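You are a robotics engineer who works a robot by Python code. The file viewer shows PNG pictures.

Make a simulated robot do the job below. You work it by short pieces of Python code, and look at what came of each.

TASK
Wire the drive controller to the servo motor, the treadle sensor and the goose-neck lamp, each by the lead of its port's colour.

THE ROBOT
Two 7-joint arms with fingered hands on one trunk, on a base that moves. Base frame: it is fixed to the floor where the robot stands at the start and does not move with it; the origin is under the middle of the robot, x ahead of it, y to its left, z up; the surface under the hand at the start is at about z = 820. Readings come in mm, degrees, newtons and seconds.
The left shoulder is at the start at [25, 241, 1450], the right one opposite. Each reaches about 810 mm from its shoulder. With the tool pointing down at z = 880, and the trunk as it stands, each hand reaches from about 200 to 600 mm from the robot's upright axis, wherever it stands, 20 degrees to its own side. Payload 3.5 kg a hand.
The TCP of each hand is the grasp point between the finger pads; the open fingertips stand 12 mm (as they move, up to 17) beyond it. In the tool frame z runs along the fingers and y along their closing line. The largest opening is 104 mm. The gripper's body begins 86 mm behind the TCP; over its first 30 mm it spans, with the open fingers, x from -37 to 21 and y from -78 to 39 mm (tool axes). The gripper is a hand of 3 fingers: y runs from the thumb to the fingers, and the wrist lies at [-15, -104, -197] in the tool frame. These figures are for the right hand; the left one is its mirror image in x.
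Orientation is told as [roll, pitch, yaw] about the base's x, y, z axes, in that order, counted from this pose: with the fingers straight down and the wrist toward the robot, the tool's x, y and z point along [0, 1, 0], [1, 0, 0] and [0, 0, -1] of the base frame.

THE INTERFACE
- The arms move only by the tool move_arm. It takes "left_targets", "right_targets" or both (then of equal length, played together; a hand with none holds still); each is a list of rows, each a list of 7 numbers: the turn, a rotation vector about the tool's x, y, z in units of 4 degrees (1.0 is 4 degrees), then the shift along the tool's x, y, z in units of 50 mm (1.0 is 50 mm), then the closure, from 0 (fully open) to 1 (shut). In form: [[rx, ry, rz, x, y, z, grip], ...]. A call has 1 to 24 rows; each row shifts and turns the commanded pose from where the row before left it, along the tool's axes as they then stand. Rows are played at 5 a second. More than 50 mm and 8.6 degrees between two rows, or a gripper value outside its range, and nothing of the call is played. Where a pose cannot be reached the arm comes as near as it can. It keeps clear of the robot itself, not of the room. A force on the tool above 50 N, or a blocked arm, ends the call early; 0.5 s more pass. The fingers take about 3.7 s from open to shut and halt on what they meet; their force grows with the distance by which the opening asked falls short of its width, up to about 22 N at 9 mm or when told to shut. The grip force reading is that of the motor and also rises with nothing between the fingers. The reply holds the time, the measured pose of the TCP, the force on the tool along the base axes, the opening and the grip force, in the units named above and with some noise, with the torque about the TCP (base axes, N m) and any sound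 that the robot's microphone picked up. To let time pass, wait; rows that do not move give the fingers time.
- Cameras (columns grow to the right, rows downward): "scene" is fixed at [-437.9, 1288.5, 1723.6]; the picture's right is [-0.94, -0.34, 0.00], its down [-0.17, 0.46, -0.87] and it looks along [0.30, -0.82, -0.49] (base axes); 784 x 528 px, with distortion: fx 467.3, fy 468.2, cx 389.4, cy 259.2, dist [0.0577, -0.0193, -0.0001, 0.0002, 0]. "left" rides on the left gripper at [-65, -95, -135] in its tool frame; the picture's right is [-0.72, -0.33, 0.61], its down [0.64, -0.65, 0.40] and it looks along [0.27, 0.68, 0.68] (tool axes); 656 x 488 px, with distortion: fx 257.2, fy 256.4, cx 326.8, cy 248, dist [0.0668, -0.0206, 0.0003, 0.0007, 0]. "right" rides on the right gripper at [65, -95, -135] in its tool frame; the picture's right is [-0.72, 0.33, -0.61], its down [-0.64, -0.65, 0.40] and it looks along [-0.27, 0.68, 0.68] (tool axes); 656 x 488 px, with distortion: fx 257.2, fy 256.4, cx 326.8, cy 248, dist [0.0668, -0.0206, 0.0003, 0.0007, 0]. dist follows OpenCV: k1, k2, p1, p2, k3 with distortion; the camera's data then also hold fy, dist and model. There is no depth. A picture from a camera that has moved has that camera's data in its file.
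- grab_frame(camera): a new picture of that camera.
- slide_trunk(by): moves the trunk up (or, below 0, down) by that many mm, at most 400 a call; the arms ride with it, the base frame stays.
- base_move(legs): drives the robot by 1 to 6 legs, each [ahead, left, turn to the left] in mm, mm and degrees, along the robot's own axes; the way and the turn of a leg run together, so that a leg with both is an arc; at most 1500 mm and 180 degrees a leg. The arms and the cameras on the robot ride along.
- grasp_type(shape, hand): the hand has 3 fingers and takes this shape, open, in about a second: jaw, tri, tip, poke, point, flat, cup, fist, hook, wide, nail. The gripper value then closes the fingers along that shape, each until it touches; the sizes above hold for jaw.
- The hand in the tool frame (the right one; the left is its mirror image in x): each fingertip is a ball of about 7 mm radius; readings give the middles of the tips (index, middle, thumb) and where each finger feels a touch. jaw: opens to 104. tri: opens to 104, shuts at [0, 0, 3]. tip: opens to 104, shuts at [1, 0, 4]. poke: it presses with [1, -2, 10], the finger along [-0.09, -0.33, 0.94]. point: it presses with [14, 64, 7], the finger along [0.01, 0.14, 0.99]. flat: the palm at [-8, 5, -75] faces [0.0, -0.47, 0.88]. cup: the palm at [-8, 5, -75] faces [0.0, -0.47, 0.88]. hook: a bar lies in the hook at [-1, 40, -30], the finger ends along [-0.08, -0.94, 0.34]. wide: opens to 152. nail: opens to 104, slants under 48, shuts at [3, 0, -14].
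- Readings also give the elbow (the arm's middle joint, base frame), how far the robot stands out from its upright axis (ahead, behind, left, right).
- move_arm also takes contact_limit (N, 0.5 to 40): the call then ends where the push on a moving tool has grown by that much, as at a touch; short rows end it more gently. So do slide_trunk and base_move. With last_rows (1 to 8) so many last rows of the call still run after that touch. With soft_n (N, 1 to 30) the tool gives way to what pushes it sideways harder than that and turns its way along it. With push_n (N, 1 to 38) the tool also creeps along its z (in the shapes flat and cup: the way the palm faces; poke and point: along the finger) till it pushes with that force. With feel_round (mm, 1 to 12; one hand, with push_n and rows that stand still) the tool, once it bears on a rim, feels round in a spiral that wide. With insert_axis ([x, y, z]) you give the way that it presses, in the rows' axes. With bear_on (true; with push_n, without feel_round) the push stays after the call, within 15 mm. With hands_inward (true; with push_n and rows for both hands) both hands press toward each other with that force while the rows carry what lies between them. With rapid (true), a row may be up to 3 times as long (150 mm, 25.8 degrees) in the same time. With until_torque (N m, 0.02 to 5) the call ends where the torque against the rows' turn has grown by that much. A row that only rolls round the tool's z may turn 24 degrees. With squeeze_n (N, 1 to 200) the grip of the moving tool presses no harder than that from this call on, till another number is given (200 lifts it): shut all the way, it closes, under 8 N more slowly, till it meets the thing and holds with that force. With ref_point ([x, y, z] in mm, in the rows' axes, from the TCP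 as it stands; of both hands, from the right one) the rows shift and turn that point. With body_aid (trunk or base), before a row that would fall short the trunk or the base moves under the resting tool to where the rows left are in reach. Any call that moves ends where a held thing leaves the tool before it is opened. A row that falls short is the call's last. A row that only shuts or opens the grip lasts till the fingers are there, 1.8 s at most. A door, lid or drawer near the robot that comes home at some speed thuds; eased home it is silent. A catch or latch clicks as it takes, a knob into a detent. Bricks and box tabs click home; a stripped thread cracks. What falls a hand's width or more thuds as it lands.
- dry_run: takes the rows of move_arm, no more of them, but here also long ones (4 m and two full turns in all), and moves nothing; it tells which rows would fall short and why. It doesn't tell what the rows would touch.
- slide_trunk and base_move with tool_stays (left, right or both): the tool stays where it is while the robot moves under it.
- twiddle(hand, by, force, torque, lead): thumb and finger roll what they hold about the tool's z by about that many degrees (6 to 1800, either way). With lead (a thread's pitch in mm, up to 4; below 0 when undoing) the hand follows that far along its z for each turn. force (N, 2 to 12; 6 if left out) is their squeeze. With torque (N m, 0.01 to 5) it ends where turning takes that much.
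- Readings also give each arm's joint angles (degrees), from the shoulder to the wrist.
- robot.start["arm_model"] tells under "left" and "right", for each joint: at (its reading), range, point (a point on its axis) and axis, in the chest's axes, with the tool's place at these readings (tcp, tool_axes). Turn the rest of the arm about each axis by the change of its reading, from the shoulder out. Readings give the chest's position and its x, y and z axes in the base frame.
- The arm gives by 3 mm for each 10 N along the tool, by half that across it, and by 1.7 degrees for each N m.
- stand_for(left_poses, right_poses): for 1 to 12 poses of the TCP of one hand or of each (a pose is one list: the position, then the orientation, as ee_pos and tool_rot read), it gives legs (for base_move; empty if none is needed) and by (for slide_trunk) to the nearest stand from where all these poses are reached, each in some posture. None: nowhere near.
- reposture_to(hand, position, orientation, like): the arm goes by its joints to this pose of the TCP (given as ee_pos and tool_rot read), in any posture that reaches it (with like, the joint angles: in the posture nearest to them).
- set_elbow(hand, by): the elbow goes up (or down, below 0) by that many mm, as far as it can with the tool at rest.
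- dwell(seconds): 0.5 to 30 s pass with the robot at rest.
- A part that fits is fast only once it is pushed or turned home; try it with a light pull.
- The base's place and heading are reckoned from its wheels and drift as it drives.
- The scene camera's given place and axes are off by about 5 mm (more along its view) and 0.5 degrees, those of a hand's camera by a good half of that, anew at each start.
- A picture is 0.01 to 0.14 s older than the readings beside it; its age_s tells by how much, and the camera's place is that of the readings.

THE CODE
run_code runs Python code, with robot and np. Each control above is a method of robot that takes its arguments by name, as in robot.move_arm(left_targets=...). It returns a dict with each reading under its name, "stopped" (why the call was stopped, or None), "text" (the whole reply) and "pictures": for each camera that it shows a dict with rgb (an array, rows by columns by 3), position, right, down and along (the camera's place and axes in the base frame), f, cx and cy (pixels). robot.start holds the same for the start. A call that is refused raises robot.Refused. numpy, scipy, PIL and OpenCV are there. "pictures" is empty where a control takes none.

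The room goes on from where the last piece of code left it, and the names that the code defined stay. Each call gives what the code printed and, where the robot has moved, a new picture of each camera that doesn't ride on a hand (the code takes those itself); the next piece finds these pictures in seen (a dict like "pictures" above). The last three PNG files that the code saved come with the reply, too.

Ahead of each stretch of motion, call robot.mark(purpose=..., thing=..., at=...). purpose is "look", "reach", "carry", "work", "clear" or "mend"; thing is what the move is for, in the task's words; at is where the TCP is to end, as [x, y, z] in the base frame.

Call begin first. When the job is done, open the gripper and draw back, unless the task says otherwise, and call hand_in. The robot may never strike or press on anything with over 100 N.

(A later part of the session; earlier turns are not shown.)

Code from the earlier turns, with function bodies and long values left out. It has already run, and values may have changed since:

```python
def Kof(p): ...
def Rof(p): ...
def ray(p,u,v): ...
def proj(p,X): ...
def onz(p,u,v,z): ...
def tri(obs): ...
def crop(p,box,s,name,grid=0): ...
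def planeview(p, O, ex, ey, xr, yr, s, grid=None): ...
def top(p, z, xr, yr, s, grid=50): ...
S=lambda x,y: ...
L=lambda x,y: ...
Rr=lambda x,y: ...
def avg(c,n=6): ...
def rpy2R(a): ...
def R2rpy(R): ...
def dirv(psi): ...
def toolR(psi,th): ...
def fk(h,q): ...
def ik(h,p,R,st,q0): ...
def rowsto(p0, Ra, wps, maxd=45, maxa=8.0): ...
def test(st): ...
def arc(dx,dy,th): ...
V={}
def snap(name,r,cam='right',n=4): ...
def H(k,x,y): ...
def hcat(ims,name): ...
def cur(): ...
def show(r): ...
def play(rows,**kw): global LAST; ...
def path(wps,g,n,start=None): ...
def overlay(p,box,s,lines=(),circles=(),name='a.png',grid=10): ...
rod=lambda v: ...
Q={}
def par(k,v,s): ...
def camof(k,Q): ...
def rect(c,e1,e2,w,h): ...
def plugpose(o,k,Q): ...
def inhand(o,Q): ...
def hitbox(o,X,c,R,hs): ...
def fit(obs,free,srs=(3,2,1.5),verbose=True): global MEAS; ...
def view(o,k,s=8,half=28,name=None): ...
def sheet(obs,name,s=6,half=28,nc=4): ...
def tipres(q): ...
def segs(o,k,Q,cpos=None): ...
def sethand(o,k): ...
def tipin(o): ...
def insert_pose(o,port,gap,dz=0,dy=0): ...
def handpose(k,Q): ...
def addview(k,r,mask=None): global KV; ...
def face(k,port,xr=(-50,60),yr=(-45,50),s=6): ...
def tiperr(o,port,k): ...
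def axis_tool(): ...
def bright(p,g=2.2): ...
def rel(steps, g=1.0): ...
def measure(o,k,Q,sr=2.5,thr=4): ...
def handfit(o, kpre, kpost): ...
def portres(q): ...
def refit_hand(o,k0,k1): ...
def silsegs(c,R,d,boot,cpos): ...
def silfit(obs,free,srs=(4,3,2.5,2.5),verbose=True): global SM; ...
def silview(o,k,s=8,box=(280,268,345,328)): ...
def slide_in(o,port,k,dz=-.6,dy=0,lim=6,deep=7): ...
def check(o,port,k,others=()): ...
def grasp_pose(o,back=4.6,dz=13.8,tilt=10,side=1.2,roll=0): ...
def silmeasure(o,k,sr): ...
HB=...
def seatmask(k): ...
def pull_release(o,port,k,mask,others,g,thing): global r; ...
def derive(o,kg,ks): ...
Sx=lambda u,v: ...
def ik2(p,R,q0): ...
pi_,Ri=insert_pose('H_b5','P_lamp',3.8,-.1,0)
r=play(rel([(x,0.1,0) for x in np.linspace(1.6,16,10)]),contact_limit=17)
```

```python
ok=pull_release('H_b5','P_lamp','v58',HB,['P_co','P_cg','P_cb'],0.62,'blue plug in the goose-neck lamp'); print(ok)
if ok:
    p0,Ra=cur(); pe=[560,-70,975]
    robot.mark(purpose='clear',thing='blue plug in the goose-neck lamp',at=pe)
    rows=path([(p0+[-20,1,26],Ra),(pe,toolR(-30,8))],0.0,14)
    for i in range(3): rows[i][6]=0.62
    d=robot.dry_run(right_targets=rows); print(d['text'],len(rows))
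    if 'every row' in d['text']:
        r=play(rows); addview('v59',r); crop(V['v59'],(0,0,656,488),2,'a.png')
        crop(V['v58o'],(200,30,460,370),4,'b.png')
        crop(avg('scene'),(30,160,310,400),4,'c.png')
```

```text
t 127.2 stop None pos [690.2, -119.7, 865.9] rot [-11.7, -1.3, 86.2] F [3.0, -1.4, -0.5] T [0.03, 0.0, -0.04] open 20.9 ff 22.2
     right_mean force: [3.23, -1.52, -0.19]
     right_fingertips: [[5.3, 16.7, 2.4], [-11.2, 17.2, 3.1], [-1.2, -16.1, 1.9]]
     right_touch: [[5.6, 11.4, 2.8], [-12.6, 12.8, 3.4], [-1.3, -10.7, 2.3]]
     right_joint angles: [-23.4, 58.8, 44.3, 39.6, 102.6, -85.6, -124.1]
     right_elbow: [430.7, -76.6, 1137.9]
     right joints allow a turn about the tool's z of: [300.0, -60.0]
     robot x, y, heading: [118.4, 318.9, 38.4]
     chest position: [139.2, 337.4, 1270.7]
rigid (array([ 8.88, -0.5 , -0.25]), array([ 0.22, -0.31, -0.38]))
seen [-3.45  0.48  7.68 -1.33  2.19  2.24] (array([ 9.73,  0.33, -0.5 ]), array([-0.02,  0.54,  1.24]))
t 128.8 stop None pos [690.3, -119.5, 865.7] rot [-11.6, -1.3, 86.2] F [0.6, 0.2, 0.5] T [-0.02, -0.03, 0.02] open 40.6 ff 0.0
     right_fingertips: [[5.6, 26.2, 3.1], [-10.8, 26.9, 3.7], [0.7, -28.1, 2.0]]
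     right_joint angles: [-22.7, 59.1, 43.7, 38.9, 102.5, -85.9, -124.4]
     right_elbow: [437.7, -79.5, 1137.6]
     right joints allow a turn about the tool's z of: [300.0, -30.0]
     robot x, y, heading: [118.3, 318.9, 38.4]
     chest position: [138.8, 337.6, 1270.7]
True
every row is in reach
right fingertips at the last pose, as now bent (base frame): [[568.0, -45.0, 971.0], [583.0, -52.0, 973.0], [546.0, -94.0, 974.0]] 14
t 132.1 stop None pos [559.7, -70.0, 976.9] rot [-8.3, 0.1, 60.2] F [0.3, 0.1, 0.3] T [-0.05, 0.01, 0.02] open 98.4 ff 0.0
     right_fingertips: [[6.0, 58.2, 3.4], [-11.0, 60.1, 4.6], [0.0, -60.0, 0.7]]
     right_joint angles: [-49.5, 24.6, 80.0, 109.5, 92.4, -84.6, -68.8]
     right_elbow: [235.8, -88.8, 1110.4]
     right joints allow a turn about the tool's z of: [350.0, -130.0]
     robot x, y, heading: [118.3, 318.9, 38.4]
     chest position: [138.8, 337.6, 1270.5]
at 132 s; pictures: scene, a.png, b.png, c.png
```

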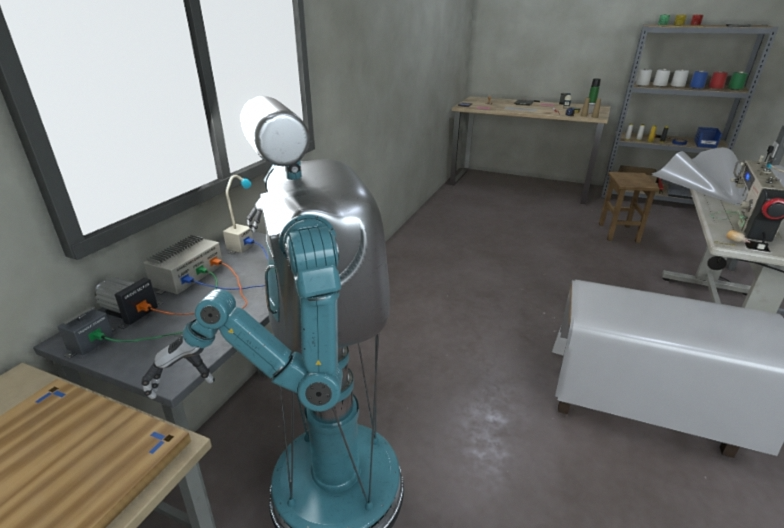

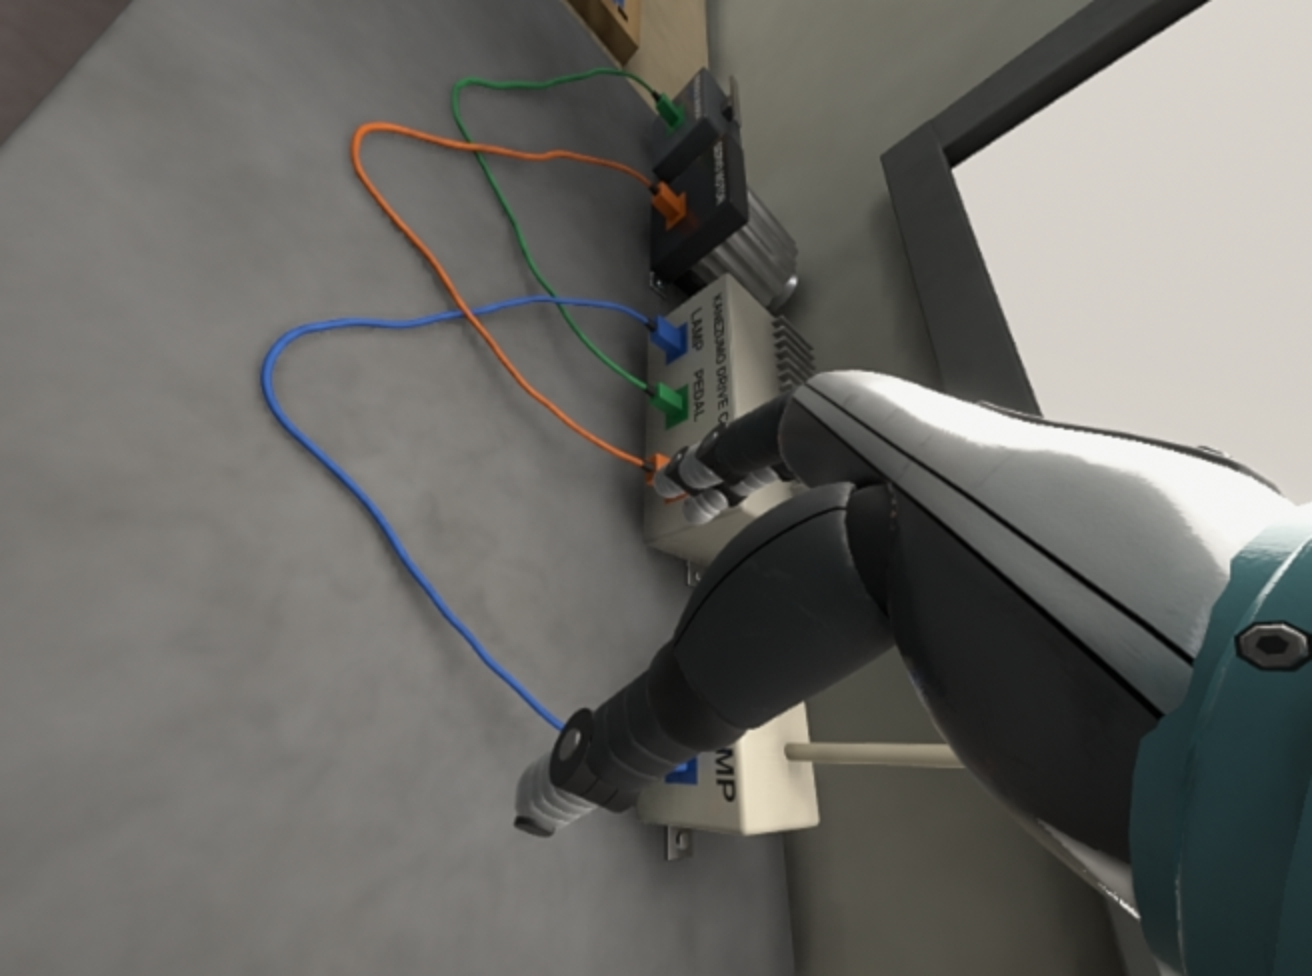

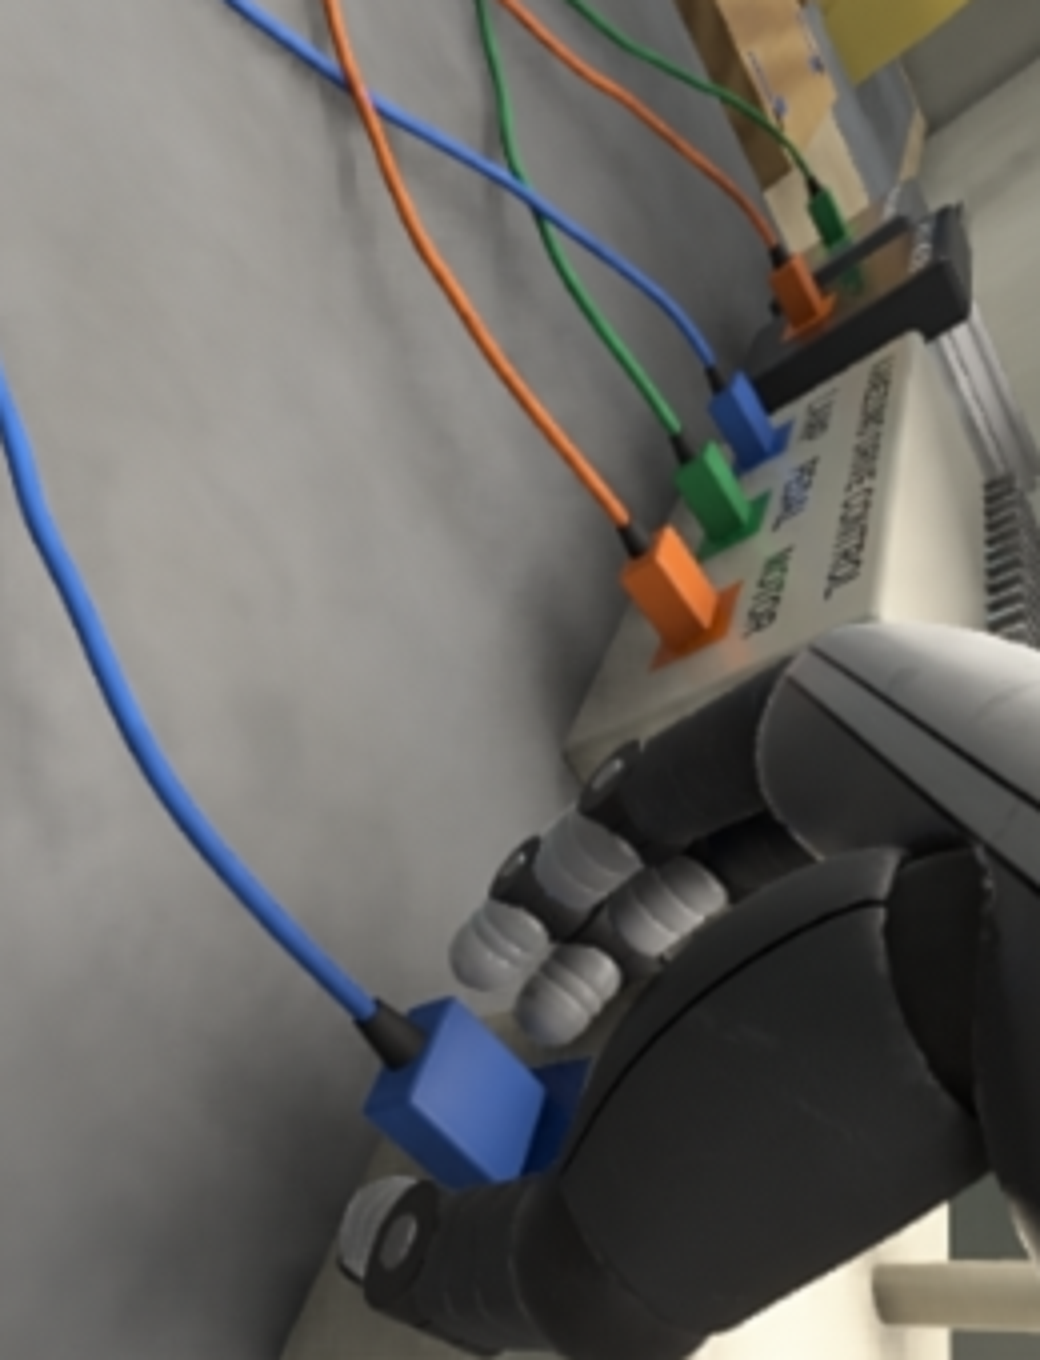

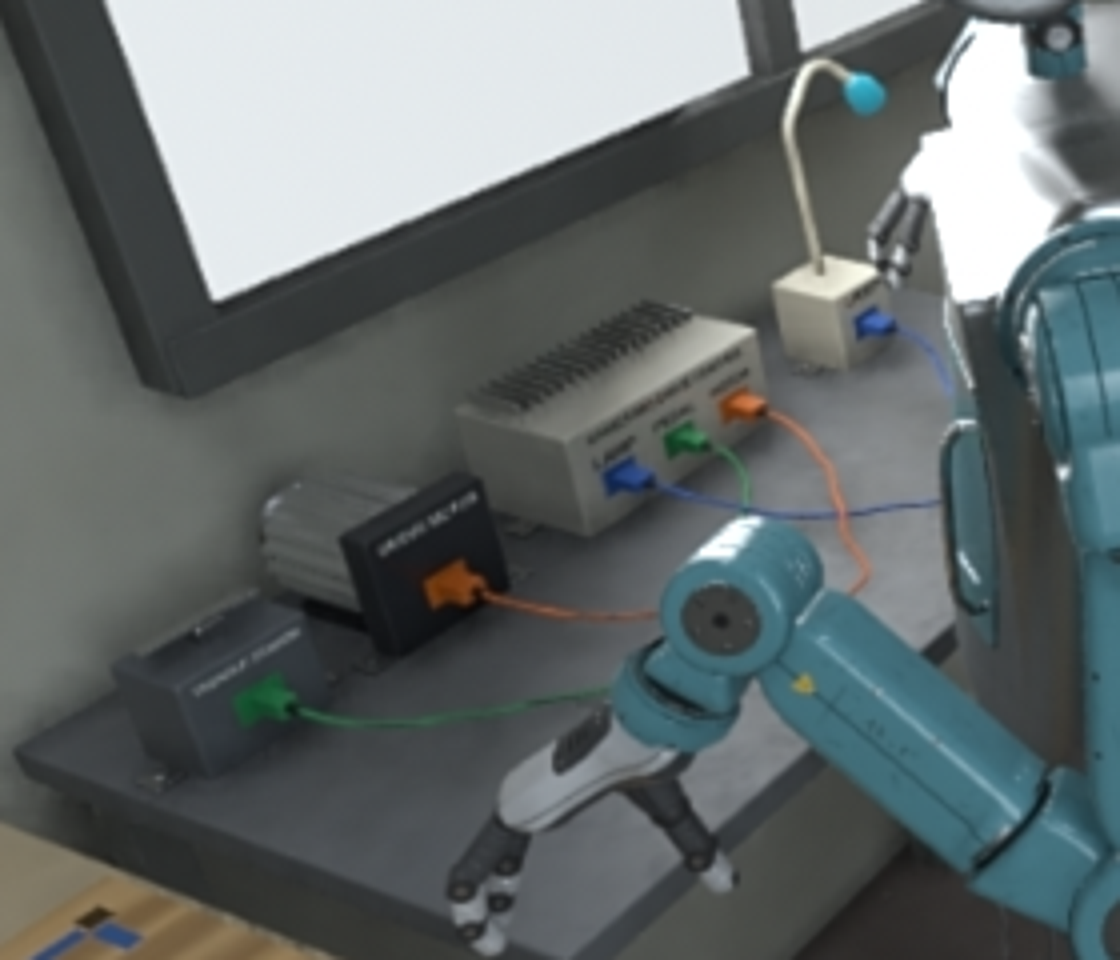

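Request:
hand_in()

```text
Handed in.
```

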